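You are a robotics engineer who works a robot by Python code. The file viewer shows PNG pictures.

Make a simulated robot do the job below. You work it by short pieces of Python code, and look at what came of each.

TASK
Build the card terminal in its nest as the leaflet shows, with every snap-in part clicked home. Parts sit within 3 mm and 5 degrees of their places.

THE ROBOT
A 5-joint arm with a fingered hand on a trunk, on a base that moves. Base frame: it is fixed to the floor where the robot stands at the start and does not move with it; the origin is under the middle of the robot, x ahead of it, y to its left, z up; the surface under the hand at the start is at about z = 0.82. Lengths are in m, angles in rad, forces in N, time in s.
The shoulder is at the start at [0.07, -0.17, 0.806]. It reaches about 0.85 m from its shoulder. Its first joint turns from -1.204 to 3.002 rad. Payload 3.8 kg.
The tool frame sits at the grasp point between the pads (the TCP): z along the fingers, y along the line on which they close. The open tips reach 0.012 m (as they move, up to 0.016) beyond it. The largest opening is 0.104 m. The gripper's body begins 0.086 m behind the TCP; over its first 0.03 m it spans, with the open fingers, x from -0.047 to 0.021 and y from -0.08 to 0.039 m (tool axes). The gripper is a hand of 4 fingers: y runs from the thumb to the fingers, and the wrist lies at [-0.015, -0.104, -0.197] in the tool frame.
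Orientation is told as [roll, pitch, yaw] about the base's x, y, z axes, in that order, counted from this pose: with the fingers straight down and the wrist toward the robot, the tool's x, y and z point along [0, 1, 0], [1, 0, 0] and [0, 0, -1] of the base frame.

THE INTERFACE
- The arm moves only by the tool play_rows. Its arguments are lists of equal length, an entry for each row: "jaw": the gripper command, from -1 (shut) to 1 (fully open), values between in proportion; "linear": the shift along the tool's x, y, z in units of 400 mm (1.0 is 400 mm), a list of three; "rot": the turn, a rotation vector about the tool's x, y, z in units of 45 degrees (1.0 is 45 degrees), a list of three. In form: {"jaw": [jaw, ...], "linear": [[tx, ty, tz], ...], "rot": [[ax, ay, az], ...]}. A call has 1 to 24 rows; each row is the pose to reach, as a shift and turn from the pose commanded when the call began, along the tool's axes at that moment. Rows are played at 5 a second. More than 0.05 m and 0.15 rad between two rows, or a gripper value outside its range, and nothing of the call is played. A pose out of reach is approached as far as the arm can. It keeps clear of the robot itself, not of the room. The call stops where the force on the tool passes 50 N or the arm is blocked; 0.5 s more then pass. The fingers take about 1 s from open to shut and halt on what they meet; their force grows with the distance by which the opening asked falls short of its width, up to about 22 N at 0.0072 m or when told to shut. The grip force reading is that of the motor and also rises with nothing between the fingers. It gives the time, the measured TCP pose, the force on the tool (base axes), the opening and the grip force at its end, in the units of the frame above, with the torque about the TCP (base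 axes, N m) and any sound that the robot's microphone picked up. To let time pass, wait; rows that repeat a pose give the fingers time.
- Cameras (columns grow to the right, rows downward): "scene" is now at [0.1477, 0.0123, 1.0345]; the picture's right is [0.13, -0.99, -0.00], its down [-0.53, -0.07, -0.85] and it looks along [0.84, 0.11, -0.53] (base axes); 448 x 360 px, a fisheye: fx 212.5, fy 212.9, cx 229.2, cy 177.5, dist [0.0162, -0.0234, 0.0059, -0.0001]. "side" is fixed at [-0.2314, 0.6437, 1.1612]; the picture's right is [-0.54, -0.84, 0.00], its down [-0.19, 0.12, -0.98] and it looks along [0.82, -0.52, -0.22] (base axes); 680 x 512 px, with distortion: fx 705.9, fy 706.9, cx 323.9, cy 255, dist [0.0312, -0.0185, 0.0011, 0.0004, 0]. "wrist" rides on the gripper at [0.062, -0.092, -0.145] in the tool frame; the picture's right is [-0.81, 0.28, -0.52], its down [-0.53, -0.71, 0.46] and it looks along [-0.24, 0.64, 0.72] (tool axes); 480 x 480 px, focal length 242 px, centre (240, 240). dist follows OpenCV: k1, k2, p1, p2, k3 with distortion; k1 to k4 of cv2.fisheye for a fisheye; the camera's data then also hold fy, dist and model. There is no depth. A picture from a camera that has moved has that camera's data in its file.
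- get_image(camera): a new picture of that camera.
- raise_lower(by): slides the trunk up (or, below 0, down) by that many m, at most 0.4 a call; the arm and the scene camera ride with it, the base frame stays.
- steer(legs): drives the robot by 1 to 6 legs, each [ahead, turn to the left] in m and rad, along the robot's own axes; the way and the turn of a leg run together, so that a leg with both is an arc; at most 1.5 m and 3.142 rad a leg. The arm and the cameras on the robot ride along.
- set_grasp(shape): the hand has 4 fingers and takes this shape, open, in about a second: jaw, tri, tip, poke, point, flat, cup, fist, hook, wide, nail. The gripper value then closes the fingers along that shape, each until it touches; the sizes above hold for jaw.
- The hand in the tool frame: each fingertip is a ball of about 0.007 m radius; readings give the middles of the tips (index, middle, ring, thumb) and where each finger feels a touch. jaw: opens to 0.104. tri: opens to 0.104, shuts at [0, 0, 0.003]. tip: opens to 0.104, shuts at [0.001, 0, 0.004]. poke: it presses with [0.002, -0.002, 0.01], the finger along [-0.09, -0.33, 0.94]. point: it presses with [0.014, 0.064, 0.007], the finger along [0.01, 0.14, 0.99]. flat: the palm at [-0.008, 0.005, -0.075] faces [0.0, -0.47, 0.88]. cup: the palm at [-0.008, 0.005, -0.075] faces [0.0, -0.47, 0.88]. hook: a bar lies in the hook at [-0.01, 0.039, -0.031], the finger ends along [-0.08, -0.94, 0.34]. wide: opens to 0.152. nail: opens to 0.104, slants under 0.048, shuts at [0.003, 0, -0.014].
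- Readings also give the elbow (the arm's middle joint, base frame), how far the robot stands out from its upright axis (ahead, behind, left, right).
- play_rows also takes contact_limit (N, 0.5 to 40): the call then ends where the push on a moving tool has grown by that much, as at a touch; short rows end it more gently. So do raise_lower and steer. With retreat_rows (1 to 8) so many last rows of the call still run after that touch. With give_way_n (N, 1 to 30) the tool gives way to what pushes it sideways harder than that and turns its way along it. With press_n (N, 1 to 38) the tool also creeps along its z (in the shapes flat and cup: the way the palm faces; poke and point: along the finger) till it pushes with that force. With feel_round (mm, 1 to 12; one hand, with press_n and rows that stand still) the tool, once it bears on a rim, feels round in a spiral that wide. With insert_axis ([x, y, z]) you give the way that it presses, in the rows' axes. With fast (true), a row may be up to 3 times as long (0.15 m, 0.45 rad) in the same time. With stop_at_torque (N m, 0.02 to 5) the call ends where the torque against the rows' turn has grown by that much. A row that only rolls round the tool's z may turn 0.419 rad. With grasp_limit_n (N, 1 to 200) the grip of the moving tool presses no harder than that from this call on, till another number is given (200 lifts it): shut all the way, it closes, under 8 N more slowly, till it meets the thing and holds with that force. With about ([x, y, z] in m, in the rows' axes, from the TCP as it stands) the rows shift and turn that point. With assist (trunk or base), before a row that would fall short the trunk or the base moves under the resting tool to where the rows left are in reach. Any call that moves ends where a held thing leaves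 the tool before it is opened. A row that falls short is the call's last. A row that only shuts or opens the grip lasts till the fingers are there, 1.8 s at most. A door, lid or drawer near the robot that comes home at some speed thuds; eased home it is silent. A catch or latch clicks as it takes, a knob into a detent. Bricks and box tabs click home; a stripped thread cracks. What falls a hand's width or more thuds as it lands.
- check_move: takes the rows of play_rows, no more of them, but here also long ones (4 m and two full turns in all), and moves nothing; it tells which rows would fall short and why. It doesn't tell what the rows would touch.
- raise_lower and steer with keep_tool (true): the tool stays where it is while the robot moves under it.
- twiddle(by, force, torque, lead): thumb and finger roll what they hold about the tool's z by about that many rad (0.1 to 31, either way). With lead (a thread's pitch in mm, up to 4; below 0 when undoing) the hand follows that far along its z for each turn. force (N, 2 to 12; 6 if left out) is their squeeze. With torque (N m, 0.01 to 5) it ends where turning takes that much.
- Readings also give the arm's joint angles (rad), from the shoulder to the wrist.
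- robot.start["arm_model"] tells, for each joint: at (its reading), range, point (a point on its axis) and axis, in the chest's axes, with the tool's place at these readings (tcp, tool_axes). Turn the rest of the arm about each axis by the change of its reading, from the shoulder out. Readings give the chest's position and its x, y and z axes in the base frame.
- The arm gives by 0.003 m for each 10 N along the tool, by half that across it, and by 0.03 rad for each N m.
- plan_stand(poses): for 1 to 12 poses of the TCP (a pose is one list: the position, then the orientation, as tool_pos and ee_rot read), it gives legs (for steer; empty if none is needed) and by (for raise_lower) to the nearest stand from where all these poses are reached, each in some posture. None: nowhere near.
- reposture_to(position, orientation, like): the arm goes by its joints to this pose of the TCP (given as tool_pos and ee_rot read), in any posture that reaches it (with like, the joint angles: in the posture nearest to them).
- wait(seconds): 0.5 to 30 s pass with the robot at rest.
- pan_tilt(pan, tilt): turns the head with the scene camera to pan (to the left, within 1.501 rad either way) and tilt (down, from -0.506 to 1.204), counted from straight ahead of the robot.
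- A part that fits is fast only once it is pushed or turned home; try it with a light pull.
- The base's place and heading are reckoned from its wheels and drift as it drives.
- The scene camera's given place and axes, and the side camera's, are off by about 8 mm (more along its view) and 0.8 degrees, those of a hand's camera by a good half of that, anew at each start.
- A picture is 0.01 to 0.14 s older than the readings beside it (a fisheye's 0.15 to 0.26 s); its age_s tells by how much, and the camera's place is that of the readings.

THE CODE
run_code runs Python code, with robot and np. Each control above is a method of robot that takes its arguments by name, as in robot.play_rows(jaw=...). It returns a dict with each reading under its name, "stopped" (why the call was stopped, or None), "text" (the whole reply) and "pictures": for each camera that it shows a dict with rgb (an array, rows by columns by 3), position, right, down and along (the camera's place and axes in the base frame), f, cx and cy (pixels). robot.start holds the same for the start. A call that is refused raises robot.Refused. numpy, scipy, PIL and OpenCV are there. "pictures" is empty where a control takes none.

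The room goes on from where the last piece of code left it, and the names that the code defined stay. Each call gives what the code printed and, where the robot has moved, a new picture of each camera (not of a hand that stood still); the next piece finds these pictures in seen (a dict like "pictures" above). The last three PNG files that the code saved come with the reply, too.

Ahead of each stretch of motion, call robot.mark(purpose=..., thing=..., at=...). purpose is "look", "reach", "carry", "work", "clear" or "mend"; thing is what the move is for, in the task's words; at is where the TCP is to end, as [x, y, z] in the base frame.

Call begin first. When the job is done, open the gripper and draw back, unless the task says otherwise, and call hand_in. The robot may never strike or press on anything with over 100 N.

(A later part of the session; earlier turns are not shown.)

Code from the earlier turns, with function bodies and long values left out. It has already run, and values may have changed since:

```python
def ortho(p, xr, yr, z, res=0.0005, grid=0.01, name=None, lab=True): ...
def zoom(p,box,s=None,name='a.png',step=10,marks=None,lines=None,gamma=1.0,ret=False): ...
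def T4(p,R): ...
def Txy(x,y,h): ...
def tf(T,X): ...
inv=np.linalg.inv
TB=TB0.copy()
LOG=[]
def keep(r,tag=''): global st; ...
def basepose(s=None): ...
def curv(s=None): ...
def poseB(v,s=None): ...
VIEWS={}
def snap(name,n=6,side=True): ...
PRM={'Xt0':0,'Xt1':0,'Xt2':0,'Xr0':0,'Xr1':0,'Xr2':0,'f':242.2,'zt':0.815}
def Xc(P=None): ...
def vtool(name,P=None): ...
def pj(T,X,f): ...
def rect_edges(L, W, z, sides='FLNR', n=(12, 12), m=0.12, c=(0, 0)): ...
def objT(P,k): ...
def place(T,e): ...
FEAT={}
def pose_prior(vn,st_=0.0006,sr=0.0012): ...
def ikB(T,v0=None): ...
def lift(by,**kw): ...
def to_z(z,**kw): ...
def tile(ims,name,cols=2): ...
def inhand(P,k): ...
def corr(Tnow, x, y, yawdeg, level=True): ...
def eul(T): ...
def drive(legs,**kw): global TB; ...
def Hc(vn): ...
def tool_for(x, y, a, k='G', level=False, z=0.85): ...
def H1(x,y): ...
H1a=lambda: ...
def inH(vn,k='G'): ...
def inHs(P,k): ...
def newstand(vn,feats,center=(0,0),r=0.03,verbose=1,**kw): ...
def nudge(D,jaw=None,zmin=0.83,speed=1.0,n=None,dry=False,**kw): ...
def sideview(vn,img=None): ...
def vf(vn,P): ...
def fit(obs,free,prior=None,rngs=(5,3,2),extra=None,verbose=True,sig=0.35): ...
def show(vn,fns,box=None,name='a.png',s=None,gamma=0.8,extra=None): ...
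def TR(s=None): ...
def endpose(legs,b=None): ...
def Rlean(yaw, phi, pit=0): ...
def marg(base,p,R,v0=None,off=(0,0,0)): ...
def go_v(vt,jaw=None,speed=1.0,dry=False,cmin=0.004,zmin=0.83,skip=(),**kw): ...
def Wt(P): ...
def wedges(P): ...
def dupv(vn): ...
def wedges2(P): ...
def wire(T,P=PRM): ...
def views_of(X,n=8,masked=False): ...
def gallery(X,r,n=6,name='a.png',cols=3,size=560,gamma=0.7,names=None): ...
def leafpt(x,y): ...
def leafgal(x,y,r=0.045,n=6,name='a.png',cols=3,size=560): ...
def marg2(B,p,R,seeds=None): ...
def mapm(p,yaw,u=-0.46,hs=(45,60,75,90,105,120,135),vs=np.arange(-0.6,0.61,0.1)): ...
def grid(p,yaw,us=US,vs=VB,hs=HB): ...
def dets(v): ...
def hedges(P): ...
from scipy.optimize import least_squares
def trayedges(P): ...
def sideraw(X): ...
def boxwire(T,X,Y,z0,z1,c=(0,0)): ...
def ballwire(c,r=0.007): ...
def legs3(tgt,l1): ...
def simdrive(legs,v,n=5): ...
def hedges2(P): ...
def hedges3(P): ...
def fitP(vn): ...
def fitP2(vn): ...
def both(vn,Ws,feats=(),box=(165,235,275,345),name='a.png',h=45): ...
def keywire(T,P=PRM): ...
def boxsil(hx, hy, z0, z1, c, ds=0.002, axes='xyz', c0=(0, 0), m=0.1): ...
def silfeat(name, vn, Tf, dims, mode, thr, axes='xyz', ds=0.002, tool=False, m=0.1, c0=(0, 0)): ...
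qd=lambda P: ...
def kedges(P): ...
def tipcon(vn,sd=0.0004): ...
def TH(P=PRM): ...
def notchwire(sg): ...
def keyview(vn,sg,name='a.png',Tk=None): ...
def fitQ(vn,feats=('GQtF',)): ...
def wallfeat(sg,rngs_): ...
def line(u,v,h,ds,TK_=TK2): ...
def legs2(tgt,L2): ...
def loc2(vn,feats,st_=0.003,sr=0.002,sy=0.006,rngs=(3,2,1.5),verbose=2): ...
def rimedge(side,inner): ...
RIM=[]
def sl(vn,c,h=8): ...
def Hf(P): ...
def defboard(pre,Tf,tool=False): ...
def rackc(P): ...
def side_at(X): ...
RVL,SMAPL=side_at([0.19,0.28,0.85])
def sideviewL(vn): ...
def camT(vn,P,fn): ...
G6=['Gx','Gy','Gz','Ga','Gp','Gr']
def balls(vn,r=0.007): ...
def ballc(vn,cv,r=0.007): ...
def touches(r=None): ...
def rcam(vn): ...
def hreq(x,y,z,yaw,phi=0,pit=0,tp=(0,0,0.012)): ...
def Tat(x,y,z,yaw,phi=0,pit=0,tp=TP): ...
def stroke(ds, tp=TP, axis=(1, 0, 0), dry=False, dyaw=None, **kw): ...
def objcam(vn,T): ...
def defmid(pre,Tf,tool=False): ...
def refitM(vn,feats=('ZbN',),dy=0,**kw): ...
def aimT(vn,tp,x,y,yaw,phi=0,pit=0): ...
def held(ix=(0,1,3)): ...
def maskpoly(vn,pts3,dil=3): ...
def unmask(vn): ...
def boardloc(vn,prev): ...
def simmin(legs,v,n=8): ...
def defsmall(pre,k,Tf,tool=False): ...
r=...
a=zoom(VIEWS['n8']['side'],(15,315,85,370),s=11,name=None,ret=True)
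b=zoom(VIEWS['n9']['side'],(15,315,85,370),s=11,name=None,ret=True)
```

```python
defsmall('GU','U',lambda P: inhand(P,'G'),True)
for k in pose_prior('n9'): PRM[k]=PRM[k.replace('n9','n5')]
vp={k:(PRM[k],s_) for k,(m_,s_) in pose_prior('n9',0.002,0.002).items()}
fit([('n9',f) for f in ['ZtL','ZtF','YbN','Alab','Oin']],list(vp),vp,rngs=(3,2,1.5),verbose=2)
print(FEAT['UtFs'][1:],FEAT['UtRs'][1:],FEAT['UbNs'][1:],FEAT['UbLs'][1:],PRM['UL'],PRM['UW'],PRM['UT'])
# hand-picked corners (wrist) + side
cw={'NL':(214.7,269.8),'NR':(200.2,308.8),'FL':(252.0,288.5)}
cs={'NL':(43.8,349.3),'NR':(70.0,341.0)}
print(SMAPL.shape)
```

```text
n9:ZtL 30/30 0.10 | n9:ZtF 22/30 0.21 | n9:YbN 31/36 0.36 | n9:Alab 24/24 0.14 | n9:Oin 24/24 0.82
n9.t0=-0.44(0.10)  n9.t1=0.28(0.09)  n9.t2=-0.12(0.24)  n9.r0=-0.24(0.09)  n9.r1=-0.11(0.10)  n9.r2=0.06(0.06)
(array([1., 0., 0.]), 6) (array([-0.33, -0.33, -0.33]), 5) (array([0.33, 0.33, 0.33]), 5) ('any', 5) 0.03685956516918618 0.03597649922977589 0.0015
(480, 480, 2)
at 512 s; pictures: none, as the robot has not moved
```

```python
def sidepix2crop(uv,M=SMAPL):
    d=np.linalg.norm(M-np.array(uv),axis=2); j,i=np.unravel_index(d.argmin(),d.shape)
    J=np.c_[(M[j,i+1]-M[j,i-1])/2,(M[j+1,i]-M[j-1,i])/2]; return np.array([i,j])+np.linalg.solve(J,np.array(uv)-M[j,i])
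L_,W_=0.0372,0.0358; PRM['UL'],PRM['UW']=L_,W_
CN={'NL':(-L_/2,W_/2,0),'NR':(-L_/2,-W_/2,0),'FL':(L_/2,W_/2,0),'FR':(L_/2,-W_/2,0)}
def resU(x):
    P=dict(PRM); P.update(zip(G6,x)); T=inhand(P,'G'); r=[]
    for k,uv in cw.items(): r+=list(pj(Xc(),tf(T,np.array([CN[k]])),PRM['f'])[0]-uv)
    for k,uv in cs.items(): r+=list((pj(camT('n9r',P,'GUtL'),tf(T,np.array([CN[k]])),vf('n9r',P))[0]-sidepix2crop(uv))*0.2)
    for q in ([-0.0112,0.018,0.0103],[-0.006,-0.0188,0.0093]): r.append((tf(inv(T),np.array(q))[2]+0.0007)/0.001)
    return r
s=least_squares(resU,[0,0,-0.012,0,0,0]); PRM.update(zip(G6,s.x)); print(eul(objT(PRM,'G')),np.round(s.fun,2))
show('n9',['GUtL','GUtN','GUtR','GUtF'],box=(185,250,275,345),name='a.png')
v0=curv(); print(v0)
b=basepose(); out=[]
for a in np.arange(-0.50,-0.24,0.04):
    row=[]
    for t in (-0.2,-0.1,0,0.1,0.2,0.3):
        e=endpose([[a,t]],b); m,v=marg(e,(-0.0364,0,0.858),Rlean(89.6,0))
        row.append('%5.2f dz%4d c%4d'%(m,(v[5]-v0[5])*1000,simmin([[a,t]],v0+[0,0,0,0,0,0.03])[0][0]*1000) if m>0 else '        -        ')
    print('%.2f'%a,' | '.join(row))
```

```text
[-1.06 -1.55 -9.87] mm [-3.27 -3.33  2.7 ] deg [-0.53 -0.72 -0.12  0.29  0.85  0.19  0.08 -0.24  0.11 -0.48  0.59 -0.1 ]
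[-0.846   1.972   1.161   0.714   1.6     1.1405]
-0.50         -         |         -         |  0.34 dz -37 c  32 |  0.46 dz  33 c  32 |  0.45 dz  85 c  32 |  0.44 dz 127 c  36
-0.46         -         |  0.30 dz -59 c  36 |  0.46 dz  21 c  33 |  0.45 dz  76 c  32 |  0.44 dz 120 c  36 |  0.44 dz 158 c  42
-0.42  0.22 dz -87 c  24 |  0.42 dz   8 c  36 |  0.46 dz  67 c  32 |  0.45 dz 113 c  32 |  0.44 dz 151 c  36 |  0.44 dz 187 c  40
-0.38  0.38 dz  -6 c  18 |  0.46 dz  58 c  36 |  0.45 dz 105 c  36 |  0.44 dz 145 c  37 |  0.44 dz 180 c  37 |  0.38 dz 213 c  37
-0.34  0.46 dz  47 c  17 |  0.45 dz  98 c  33 |  0.44 dz 138 c  34 |  0.44 dz 173 c  34 |  0.41 dz 206 c  35 |  0.28 dz 238 c  35
-0.30  0.45 dz  90 c  12 |  0.44 dz 131 c  29 |  0.42 dz 167 c  31 |  0.38 dz 199 c  32 |  0.32 dz 230 c  32 |  0.19 dz 262 c  33
-0.26  0.44 dz 125 c   8 |  0.40 dz 161 c  27 |  0.35 dz 193 c  29 |  0.32 dz 223 c  29 |  0.23 dz 252 c  30 |  0.11 dz 282 c  30
at 512 s; pictures: a.png
```

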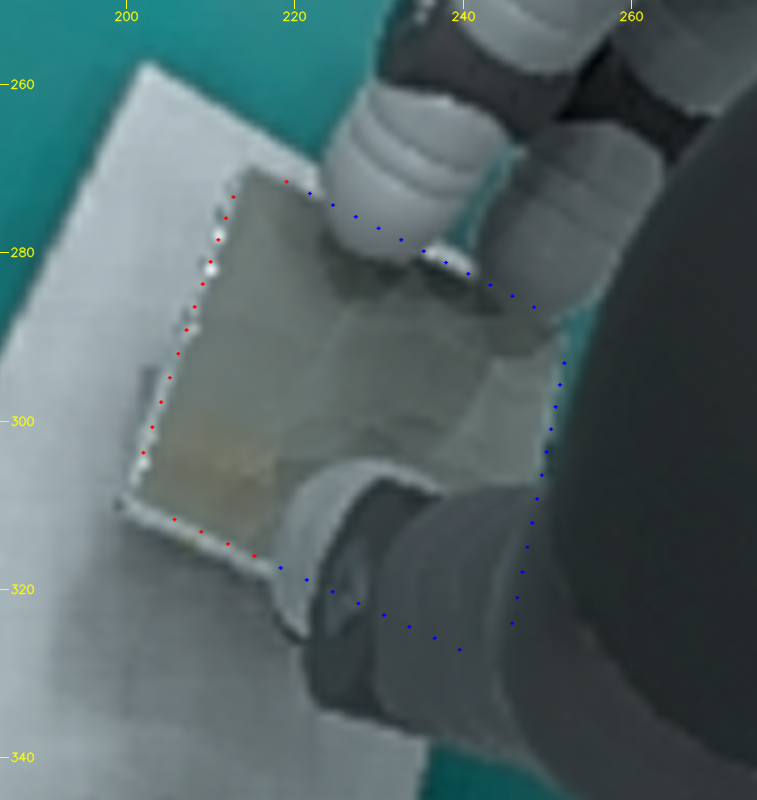

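```python
def preplan(Tb,legs,k=0.977):
    # arm posture which, after these legs, puts the tool at bench pose Tb (height by the trunk)
    e=endpose([[a*k,t] for a,t in legs],basepose()); A=Txy(e[0],e[1],np.radians(e[2])); Tr=inv(A)@Tb
    v=ikB(TR()@Tr); return v
x,y=H1(-0.0364,0); Tt=tool_for(x,y,H1a(),z=0.875); print(eul(Tt))
v0=curv()
for d in (0.44,0.46,0.48,0.50):
    v=preplan(Tt,[[-d,0]]); vv=v.copy(); vv[5]=v0[5]; print(d,v.round(3),(v-v0).round(3),eul(TB@poseB(vv)))
```

```text
[-35.27   1.76 884.87] mm [180.     0.   176.87] deg
0.44 [-0.847  2.008  1.711  0.161  1.646  1.225] [-0.001  0.036  0.55  -0.553  0.046  0.085] [177.35 375.38 799.68] mm [180.     0.   176.87] deg
0.46 [-0.826  2.067  1.675  0.206  1.709  1.204] [ 0.02   0.095  0.514 -0.508  0.109  0.063] [187.01 392.37 821.37] mm [180.     0.   176.87] deg
0.48 [-0.803  2.127  1.633  0.259  1.772  1.18 ] [ 0.043  0.155  0.472 -0.455  0.172  0.039] [196.68 409.35 845.5 ] mm [-180.      0.    176.87] deg
0.5 [-0.779  2.186  1.584  0.322  1.834  1.152] [ 0.067  0.214  0.423 -0.392  0.234  0.012] [206.34 426.33 872.91] mm [-180.      0.    176.87] deg
at 512 s; pictures: none, as the robot has not moved
```

```python
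def tobase(p): return [float(round(c,3)) for c in tf(inv(TB),np.array(p,float))]
robot.mark(purpose='carry',thing='shield can',at=tobase([-0.035,0.002,0.86]))
v=preplan(Tt,[[-0.485,0]])
to_z(0.892); print(touches())
assert held((1,3))
go_v(v,speed=0.25); print(touches())
snap('n10')
zoom(VIEWS['n10'],(185,250,275,345),s=8,name='a.png')
```

```text
t 513.3 stop None | tcp [306.4 315.5 890.6] rpy [-0.23 -0.57 87.47] | F [-0.4, -0.4, -0.2] M [-0.03, 0.01, 0.02] | w 0.0246 gf 3.4 | base [-409.3  169. ] 60.36 chest 1.1725
   >> touch: [-, [-0.0128, 0.0187, 0.0109], -, [-0.0053, -0.0186, 0.0096]]
[None, [-0.0128, 0.0187, 0.0109], None, [-0.0053, -0.0186, 0.0096]]
rows 18 z min 0.8842 max 0.8915 end 0.8842 (0.0163, 'wall', 19) every row is in reach
t 517.3 stop None | tcp [199.3 413.8 883.7] rpy [-0.11 -0.23 87.01] | F [0.6, 0.5, 0.1] M [0.0, 0.0, 0.02] | w 0.0246 gf 2.8 | base [-409.3  168.9] 60.36 chest 1.1725
   >> touch: [-, [-0.0112, 0.0182, 0.0107], -, [-0.0055, -0.0187, 0.0099]]
   >> joints allow a turn about the tool's z of: [0.0, 0.0]
[None, [-0.0112, 0.0182, 0.0107], None, [-0.0055, -0.0187, 0.0099]]
at 517 s; pictures: scene, wrist, side, a.png
```

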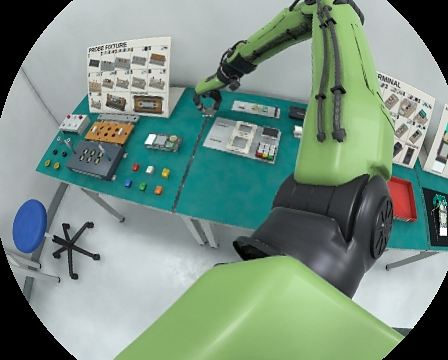

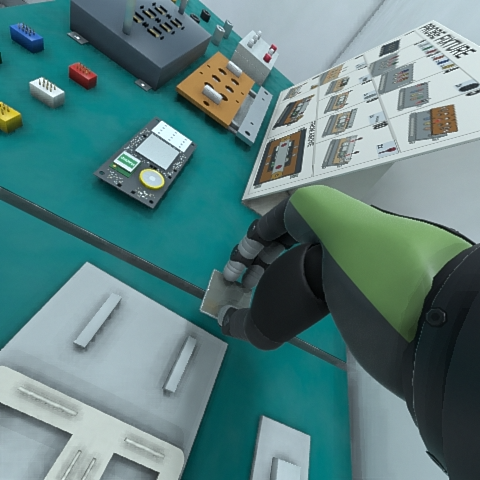

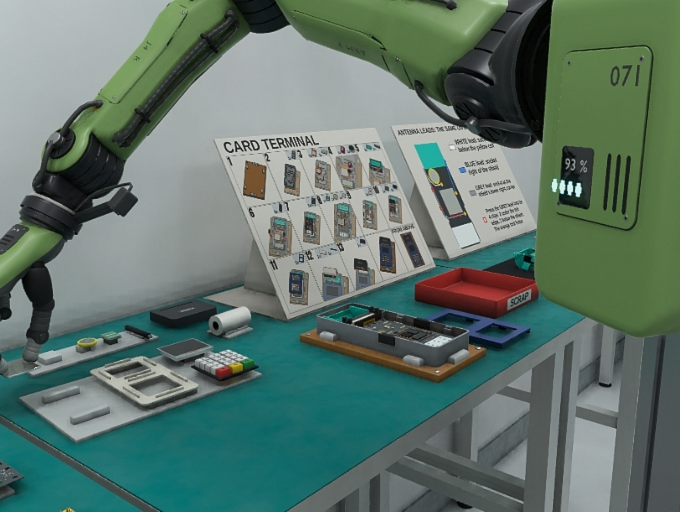

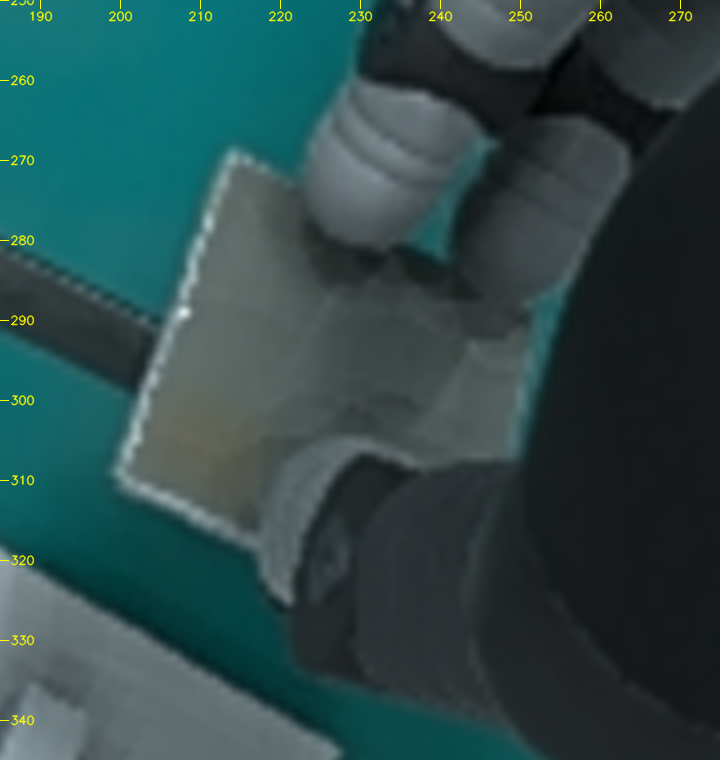

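```python
c=simmin([[-0.485,0]],curv()); print(c); assert c[0][0]>0.008
drive([[-0.485,0]]); print(touches())
snap('n11'); sideview('n11')
maskpoly('n11',tf(vtool('n11')@inhand(PRM,'G'),np.array(list(CN.values()))))
newstand('n11',['nN','nR','sNR','sNL','sFR','edge','rFo','rFi'])
show('n11',RIM+['M1pad','nN','sNR'],name='a.png')
```

```text
((0.0259, 'housing', 0), np.float64(0.42), [[0.17, 0.36], [0.05, 0.15]])
odometry [-644.751  -247.8775] 60.344966206217066 commanded -649.0973605812161 -252.62139656766158 60.363883222696685
t 520.0 stop None | tcp [-35.2  -5.2 885.9] rpy [-0.23 -0.34 86.75] | F [-0.5, -1.2, -0.9] M [0.0, -0.01, -0.01] | w 0.0246 gf 3.0 | base [-644.8 -247.9] 60.2 chest 1.1719
   >> touch: [-, [-0.0123, 0.0181, 0.0103], -, [-0.0051, -0.0184, 0.0099]]
[None, [-0.0123, 0.0181, 0.0103], None, [-0.0051, -0.0184, 0.0099]]
coarse 25.54398600188169 [ 6. -6.  0.] -0.5
n11:nN 20/20 0.13 | n11:nR 30/30 0.64 | n11:sNR 9/10 0.81 | n11:sNL 10/10 0.43 | n11:sFR 8/10 0.70 | n11:edge 33/60 0.15 | n11:rFo 18/18 0.44 | n11:rFi 18/18 0.25
S14x=1.10(0.81)  S14y=-0.23(0.81)  S14h=0.04(0.09)
base [-647.3 -248.2] 60.73
at 520 s; pictures: scene, wrist, side, a.png
```

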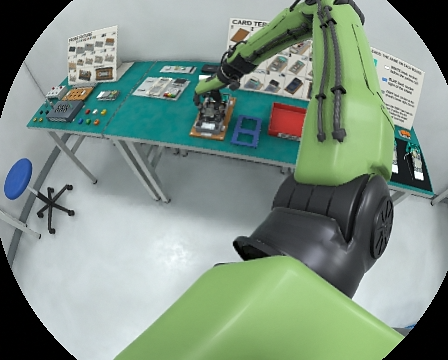

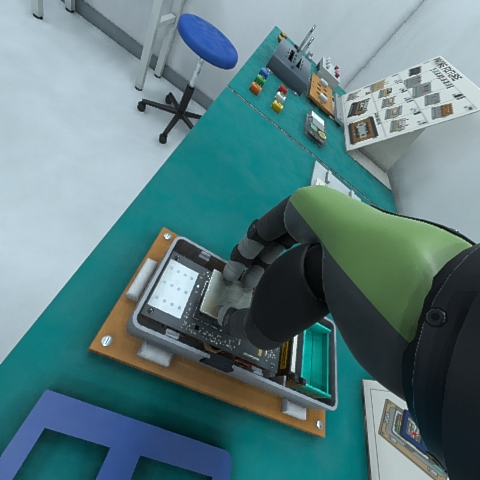

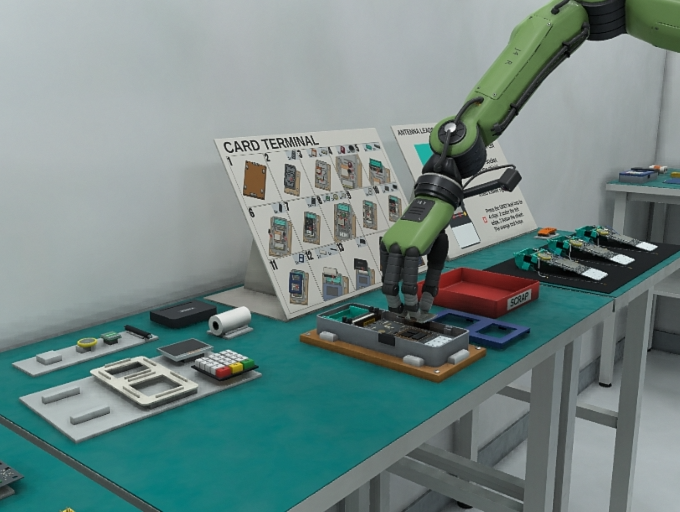

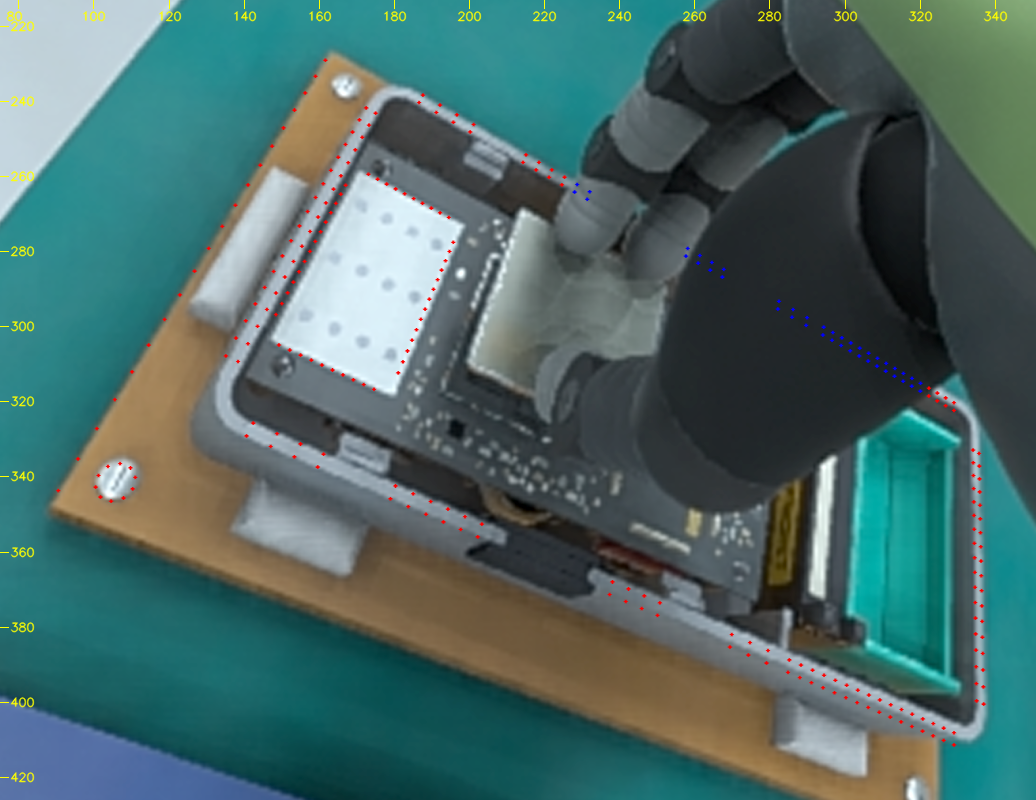

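```python
loc2('n11',RIM+['nN','sNR','sNL','sFR'])
unmask('n11')
inH('n11')
print(eul(objT(PRM,'M1')))
ims=[]
for vn in ['m31','m32','m33','n0']:
    c=Hc(vn); ims.append(ortho(c,(-0.07,0.025),(-0.04,0.04),0.0175 if False else PRM['M1z']+0.001,res=0.00012,grid=0.01))
tile(ims,'a.png',2)
zoom(VIEWS['n11']['side'],(350,280,470,360),name='b.png')
```

```text
n11:rLi 11/33 0.49 | n11:rLo 10/33 0.21 | n11:rRi 33/33 0.27 | n11:rRo 32/33 0.23 | n11:rNi 18/18 0.47 | n11:rNo 18/18 0.19 | n11:rFi 18/18 0.22 | n11:rFo 17/18 0.45 | n11:nN 20/20 0.64 | n11:sNR 6/10 1.06 | n11:sNL 10/10 0.44 | n11:sFR 8/10 0.91
n11.t0=-0.31(0.10)  n11.t1=-0.59(0.10)  n11.t2=-0.88(0.23)  n11.r0=0.03(0.10)  n11.r1=0.04(0.09)  n11.r2=-0.58(0.06)
part in housing frame [-41.49  -2.09  45.72] mm [-2.9  -3.53 -0.18] deg
[-29.84   0.58  14.96] mm [0.08 0.04 0.22] deg
at 520 s; pictures: a.png, b.png
```

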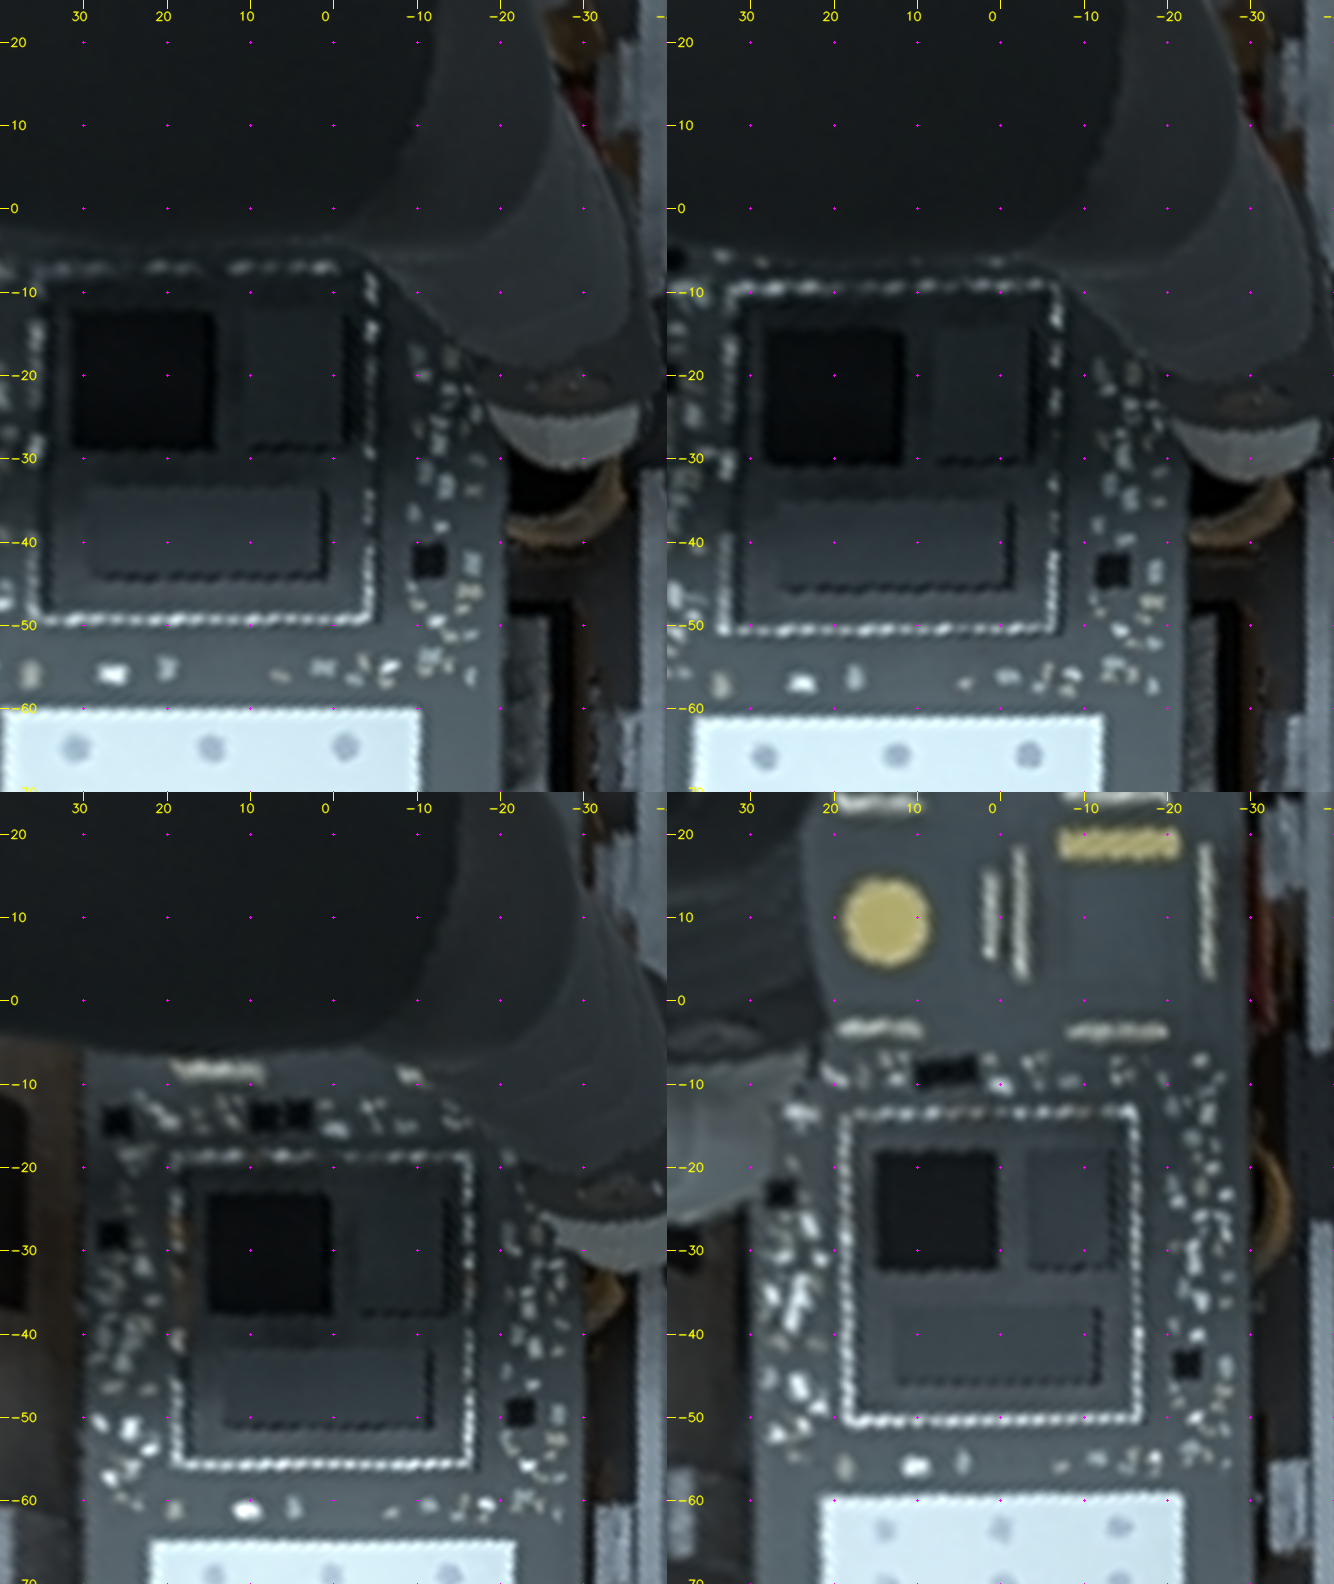

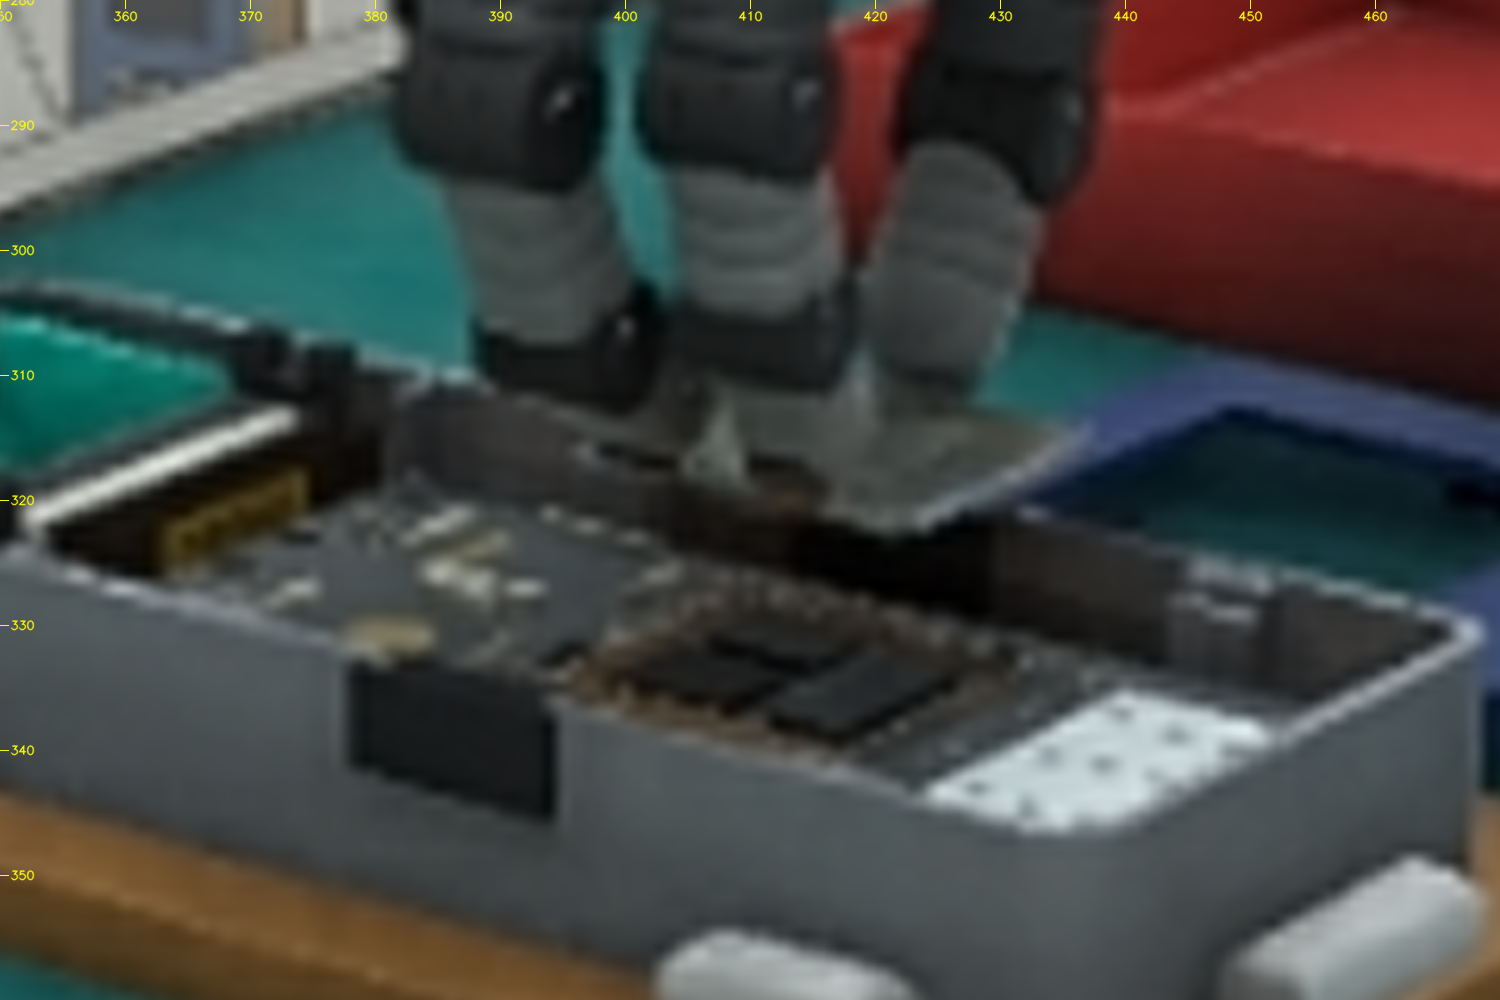

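```python
PRM.update({'Ex':-0.007,'Ey':0.0,'Ez':0.002,'EL':0.037,'EW':0.035})
def fen(P,s): return place(inHs(P,'M1'),rect_edges(P['EL'],P['EW'],P['Ez'],s,n=(12,12),c=(P['Ex'],P['Ey'])))
for s_ in 'FLNR': FEAT['E'+s_]=((lambda P,s_=s_: fen(P,s_)),'ridge',4)
for k in pose_prior('n0'): PRM.setdefault(k,0)
vp=pose_prior('n0',0.006,0.003); vp['n0.r2']=(0,0.008)
PRM['n0.t0']=-0.005
fit([('n0',f) for f in ['M1pad','M1gold','nN','sNR','sNL']],list(vp),vp,rngs=(5,4,3,2),verbose=2)
fit([('n0',f) for f in RIM+['M1pad','M1gold']],list(vp),vp,rngs=(2,1.5),verbose=2)
fit([(v,'E'+s_) for v in ['m33','n0'] for s_ in 'FLNR']+[('n11','ER'),('n11','EN')],['Ex','Ey','Ez','EL','EW'],{'Ez':(0.002,0.001)},rngs=(2.5,1.5),verbose=2)
a=show('m33',['EF','EL','EN','ER','M1pad'],name=None,s=7); b=show('n0',['EF','EL','EN','ER','M1pad'],name=None,s=7)
tile([a,b],'a.png')
show('n11s',['EF','EL','EN','ER','M1pad','GUtN','GUtL','GUtR','GUtF'],name='b.png')
```

```text
n0:M1pad 48/48 0.29 | n0:M1gold 14/14 0.12 | n0:nN 20/20 0.89 | n0:sNR 8/10 1.09 | n0:sNL 10/10 0.62
n0.t0=-5.41(0.22)  n0.t1=0.09(0.27)  n0.t2=-0.04(0.46)  n0.r0=0.07(0.16)  n0.r1=-0.13(0.15)  n0.r2=-0.47(0.14)
n0:rLi 15/33 0.33 | n0:rLo 14/33 0.27 | n0:rRi 33/33 0.22 | n0:rRo 33/33 0.25 | n0:rNi 18/18 0.06 | n0:rNo 18/18 0.45 | n0:rFi 18/18 0.37 | n0:rFo 18/18 0.23 | n0:M1pad 48/48 0.23 | n0:M1gold 14/14 0.13
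n0.t0=-5.32(0.14)  n0.t1=-0.18(0.15)  n0.t2=0.73(0.28)  n0.r0=0.01(0.14)  n0.r1=0.04(0.12)  n0.r2=-0.60(0.06)
m33:EF 6/12 0.09 | m33:EL 11/12 0.31 | m33:EN 12/12 0.22 | m33:ER 11/12 0.20 | n0:EF 11/12 0.14 | n0:EL 12/12 0.07 | n0:EN 12/12 0.06 | n0:ER 12/12 0.10 | n11:ER 8/12 0.14 | n11:EN 11/12 0.49
Ex=-7.53(0.26)  Ey=0.25(0.37)  Ez=2.19(0.79)  EL=36.78(0.22)  EW=34.78(0.21)
at 520 s; pictures: a.png, b.png
```

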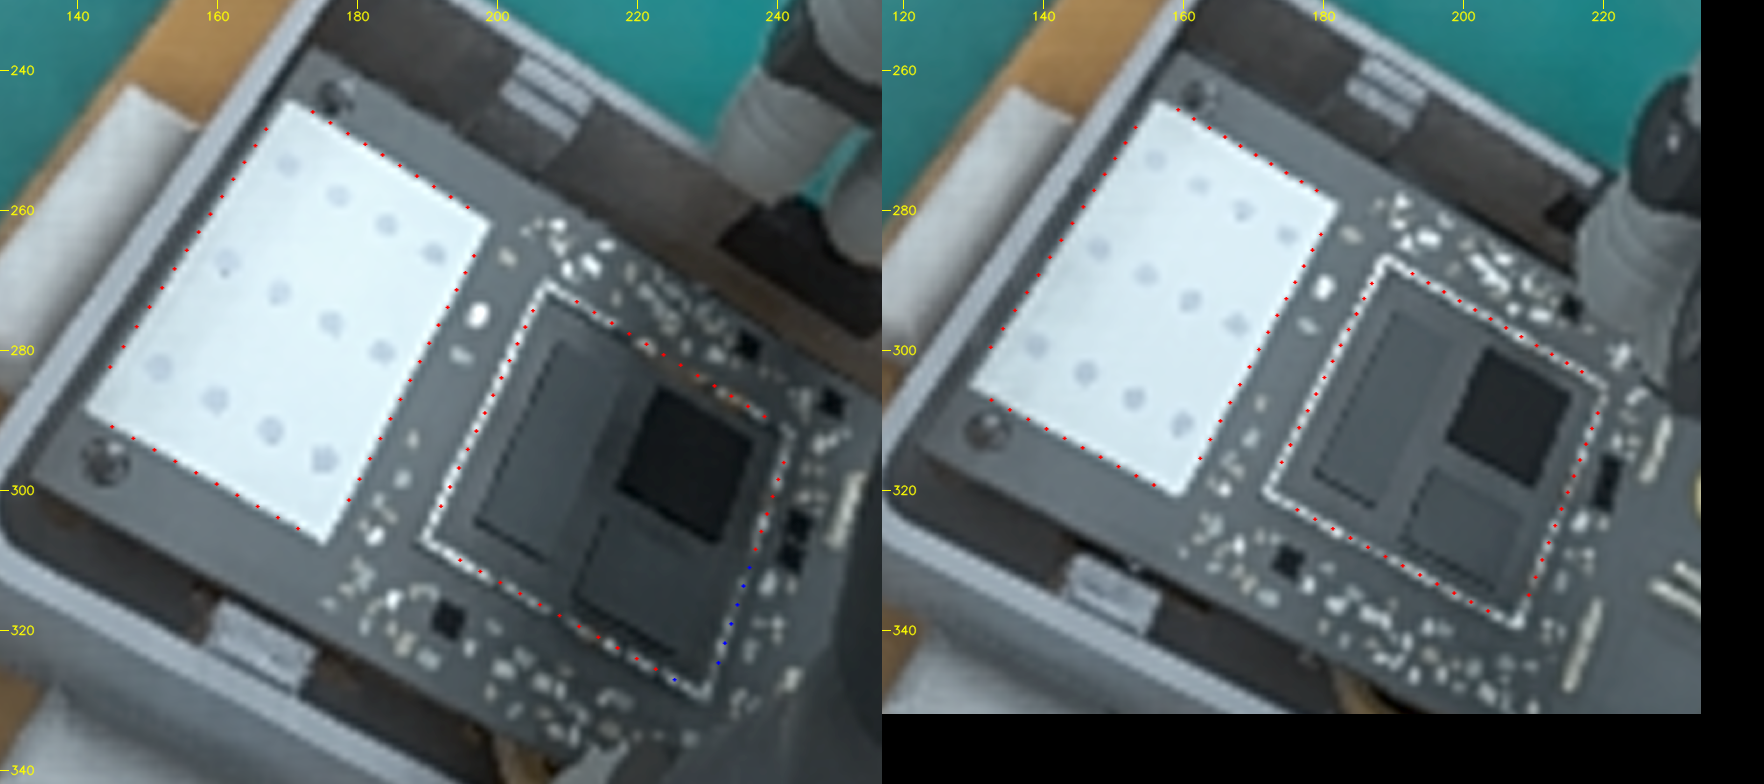

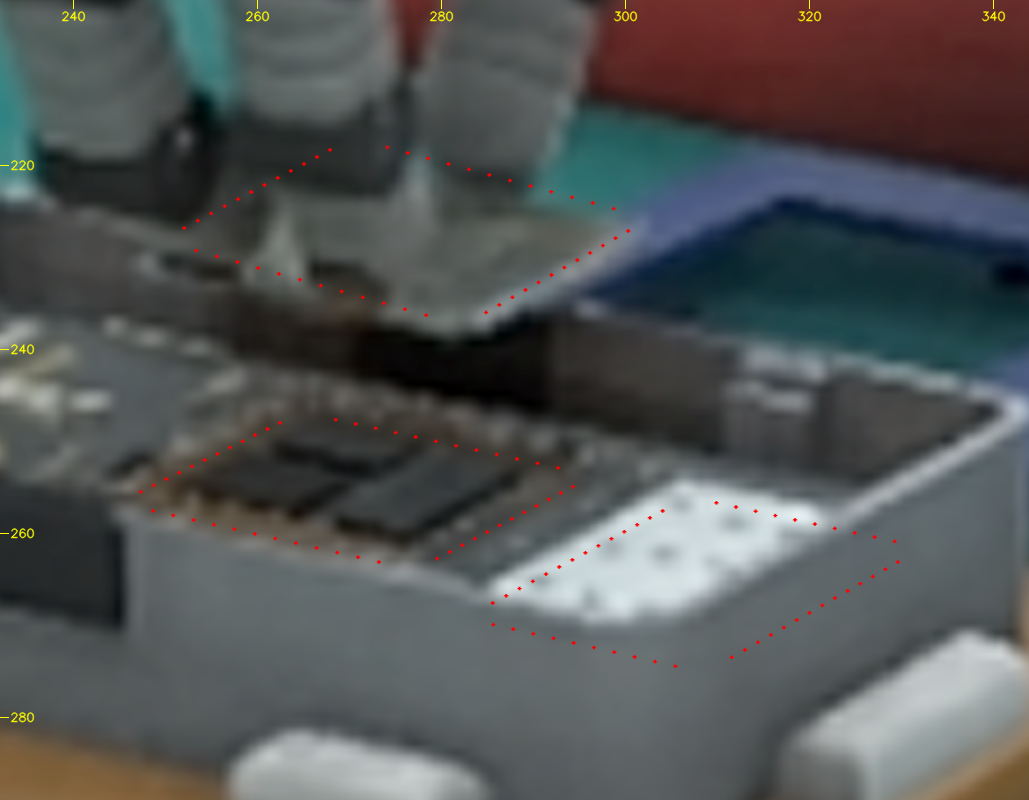

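```python
Tn=inH('n11'); x,y=H1(-0.0376,0.0001)
D=corr(Tn,x,y,H1a()+0.1); dz=nudge(D,dry=True)
nudge(D,n=3); print(touches())
zs=Tn[2,3]+dz-PRM['Nz']; print('part top over nest',zs)
lift(-(zs-0.0245),contact_limit=2); print(touches())
snap('n12'); sideview('n12')
def reloc(vn,prev,feats=None,mask=None):
    for k in pose_prior(vn): PRM[k]=PRM.get(k.replace(vn,prev),0)
    if mask is not None: maskpoly(vn,tf(vtool(vn)@inhand(PRM,'G'),mask))
    vp={k:(PRM[k],s_) for k,(m_,s_) in pose_prior(vn,0.002,0.002).items()}; vp[vn+'.r2']=(PRM[vn+'.r2'],0.005)
    fit([(vn,f) for f in ['nN','sNR','sNL','sFR','rFo','rFi','rRi']],list(vp),vp,rngs=(4,3,2),verbose=0)
    fit([(vn,f) for f in (feats or RIM+['M1pad'])],list(vp),vp,rngs=(2,1.5),verbose=2)
    if mask is not None: unmask(vn)
reloc('n12','n11',mask=np.array(list(CN.values())))
inH('n12')
show('n12',['GUtN','GUtL','GUtR','GUtF','EN','ER','M1pad'],name='a.png',box=(140,230,290,360))
show('n12s',['GUtN','GUtL','GUtR','GUtF'],name='b.png',box=(220,200,330,290))
```

```text
part in housing frame [-41.49  -2.09  45.72] mm [-2.9  -3.53 -0.18] deg
nudge mm [ 4.43  1.73 26.04] chest off -3.5
nudge mm [ 4.43  1.73 26.04] chest off -3.5
t 520.9 stop None | tcp [-35.1   4.2 910.6] rpy [ 3.44 -3.15 87.63] | F [0.1, -0.4, -0.8] M [-0.04, 0.0, 0.03] | w 0.0246 gf 2.9 | base [-647.  -247.4] 60.75 chest 1.1723
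   >> touch: [-, [-0.0122, 0.0186, 0.0112], -, [-0.0054, -0.0195, 0.0094]]
   >> joints allow a turn about the tool's z of: [0.0, 0.0]
[None, [-0.0122, 0.0186, 0.0112], None, [-0.0054, -0.0195, 0.0094]]
part top over nest 0.07175505702171625
t 524.3 stop None | tcp [-33.4   4.3 861.1] rpy [ 3.55 -3.21 87.69] | F [-0.4, 0.2, -0.1] M [0.0, 0.01, 0.05] | w 0.0246 gf 3.3 | base [-646.4 -246.9] 60.75 chest 1.1247
   >> touch: [-, [-0.0123, 0.018, 0.0111], -, [-0.0056, -0.0188, 0.01]]
[None, [-0.0123, 0.018, 0.0111], None, [-0.0056, -0.0188, 0.01]]
n12:rLi 7/33 0.45 | n12:rLo 7/33 0.09 | n12:rRi 33/33 0.22 | n12:rRo 31/33 0.34 | n12:rNi 18/18 0.08 | n12:rNo 18/18 0.46 | n12:rFi 8/18 0.45 | n12:rFo 7/18 0.10 | n12:M1pad 48/48 0.35
n12.t0=-2.61(0.07)  n12.t1=-1.09(0.11)  n12.t2=2.56(0.22)  n12.r0=-0.03(0.10)  n12.r1=-0.06(0.09)  n12.r2=-0.50(0.06)
part in housing frame [-37.74   1.99  24.38] mm [0.07 0.01 0.33] deg
at 524 s; pictures: scene, wrist, side, a.png, b.png
```

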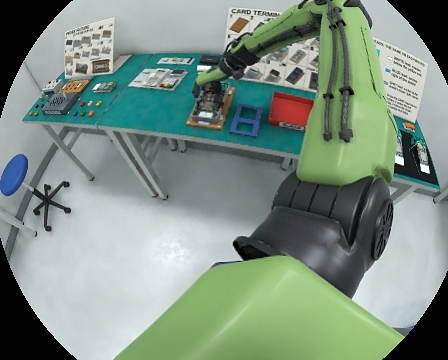

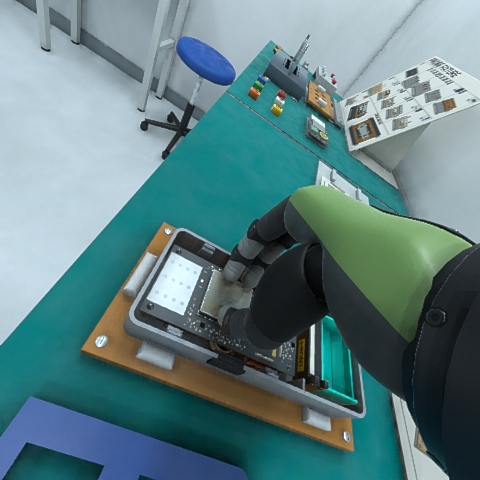

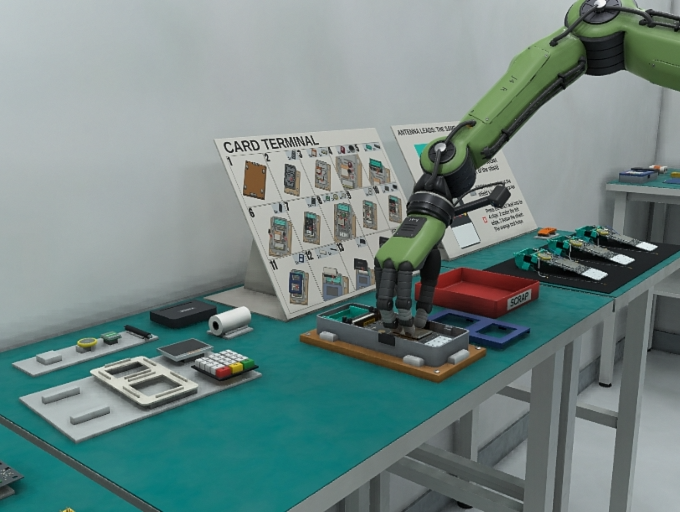

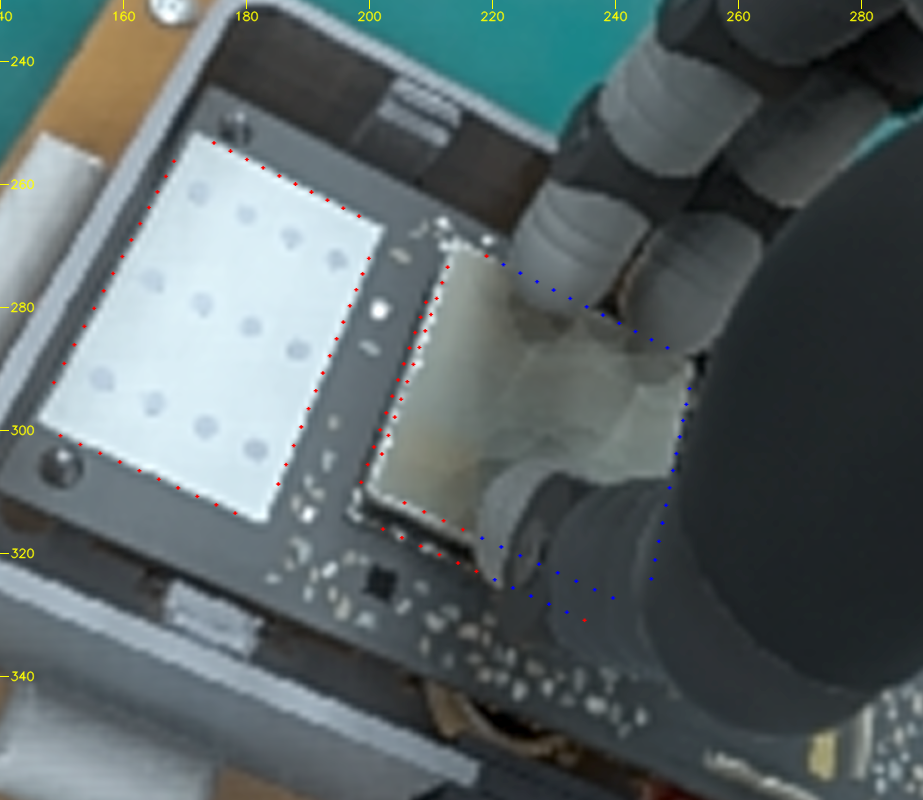

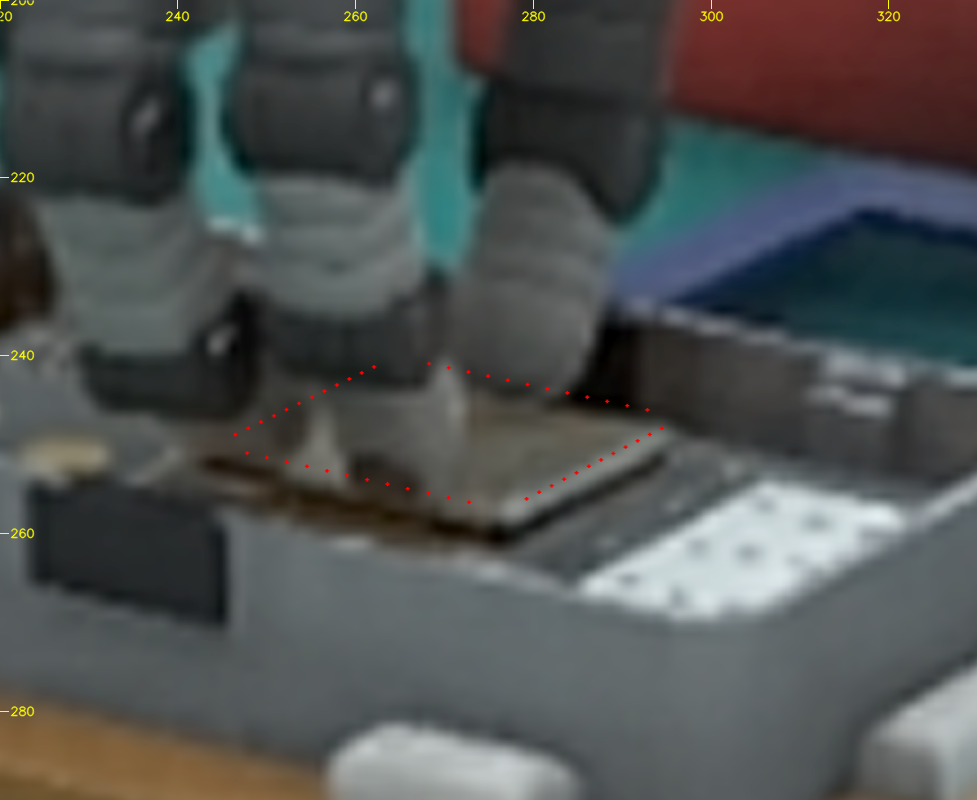

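```python
D=T4([0.0004,-0.0023,0],np.eye(3)); dz=nudge(D,dry=True); print(dz)
if dz>-0.002:
    nudge(D); print(touches())
    snap('n13'); sideview('n13'); reloc('n13','n12',mask=np.array(list(CN.values()))); inH('n13')
    zoom(VIEWS['n13'],(170,250,270,345),name='a.png')
```

```text
nudge mm [ 0.4  -2.3  -2.98] chest off -1.0
-0.0029787949436284045
at 524 s; pictures: scene, wrist, side
```

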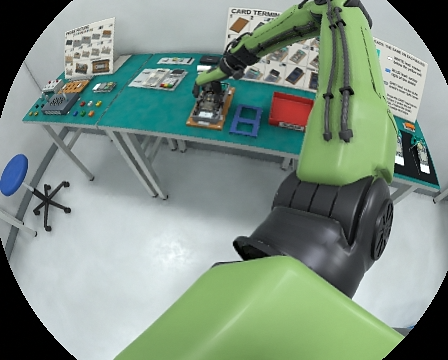

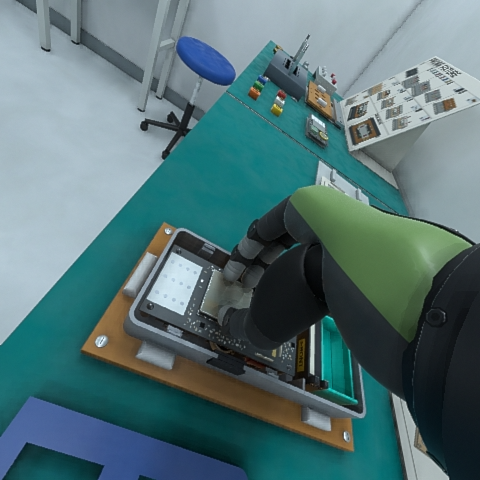

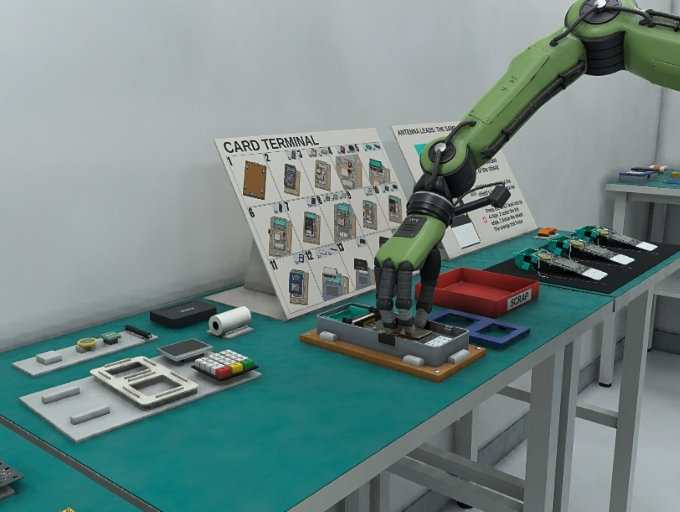

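```python
nudge(D,n=2,contact_limit=2.5); print(touches())
snap('n13'); sideview('n13'); reloc('n13','n12',mask=np.array(list(CN.values()))); inH('n13')
zoom(VIEWS['n13'],(170,250,270,345),name='a.png')
zoom(VIEWS['n13']['side'],(370,300,450,355),name='b.png')
```

```text
nudge mm [ 0.4  -2.3  -2.98] chest off -1.0
t 525.6 stop stopped in row 2: the force on the tool changed by as much as was asked; the commanded pose now lies on the row's line, as far along as the tool got | tcp [-33.3   2.4 860. ] rpy [ 3.5  -3.09 87.69] | F [0.2, -0.6, 3.1] M [-0.09, -0.01, 0.01] | w 0.0248 gf 2.4 | base [-646.1 -246.7] 60.75 chest 1.1247
   >> touch: [-, [-0.0072, 0.0191, 0.0124], -, [-0.0018, -0.018, 0.0107]]
   >> joints allow a turn about the tool's z of: [0.0, 0.0]
   >> stopped in row 2: the force on the tool changed by as much as was asked; the commanded pose now lies on the row's line, as far along as the tool got
[None, [-0.0072, 0.0191, 0.0124], None, [-0.0018, -0.018, 0.0107]]
n13:rLi 7/33 0.50 | n13:rLo 7/33 0.06 | n13:rRi 33/33 0.23 | n13:rRo 31/33 0.32 | n13:rNi 18/18 0.10 | n13:rNo 18/18 0.51 | n13:rFi 6/18 0.39 | n13:rFo 6/18 0.17 | n13:M1pad 48/48 0.34
n13.t0=-2.65(0.07)  n13.t1=-1.67(0.11)  n13.t2=1.10(0.23)  n13.r0=-0.03(0.10)  n13.r1=-0.04(0.09)  n13.r2=-0.56(0.06)
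part in housing frame [-37.68  -0.54  21.82] mm [-0.05 -0.03  0.26] deg
at 526 s; pictures: scene, wrist, side, a.png, b.png
```

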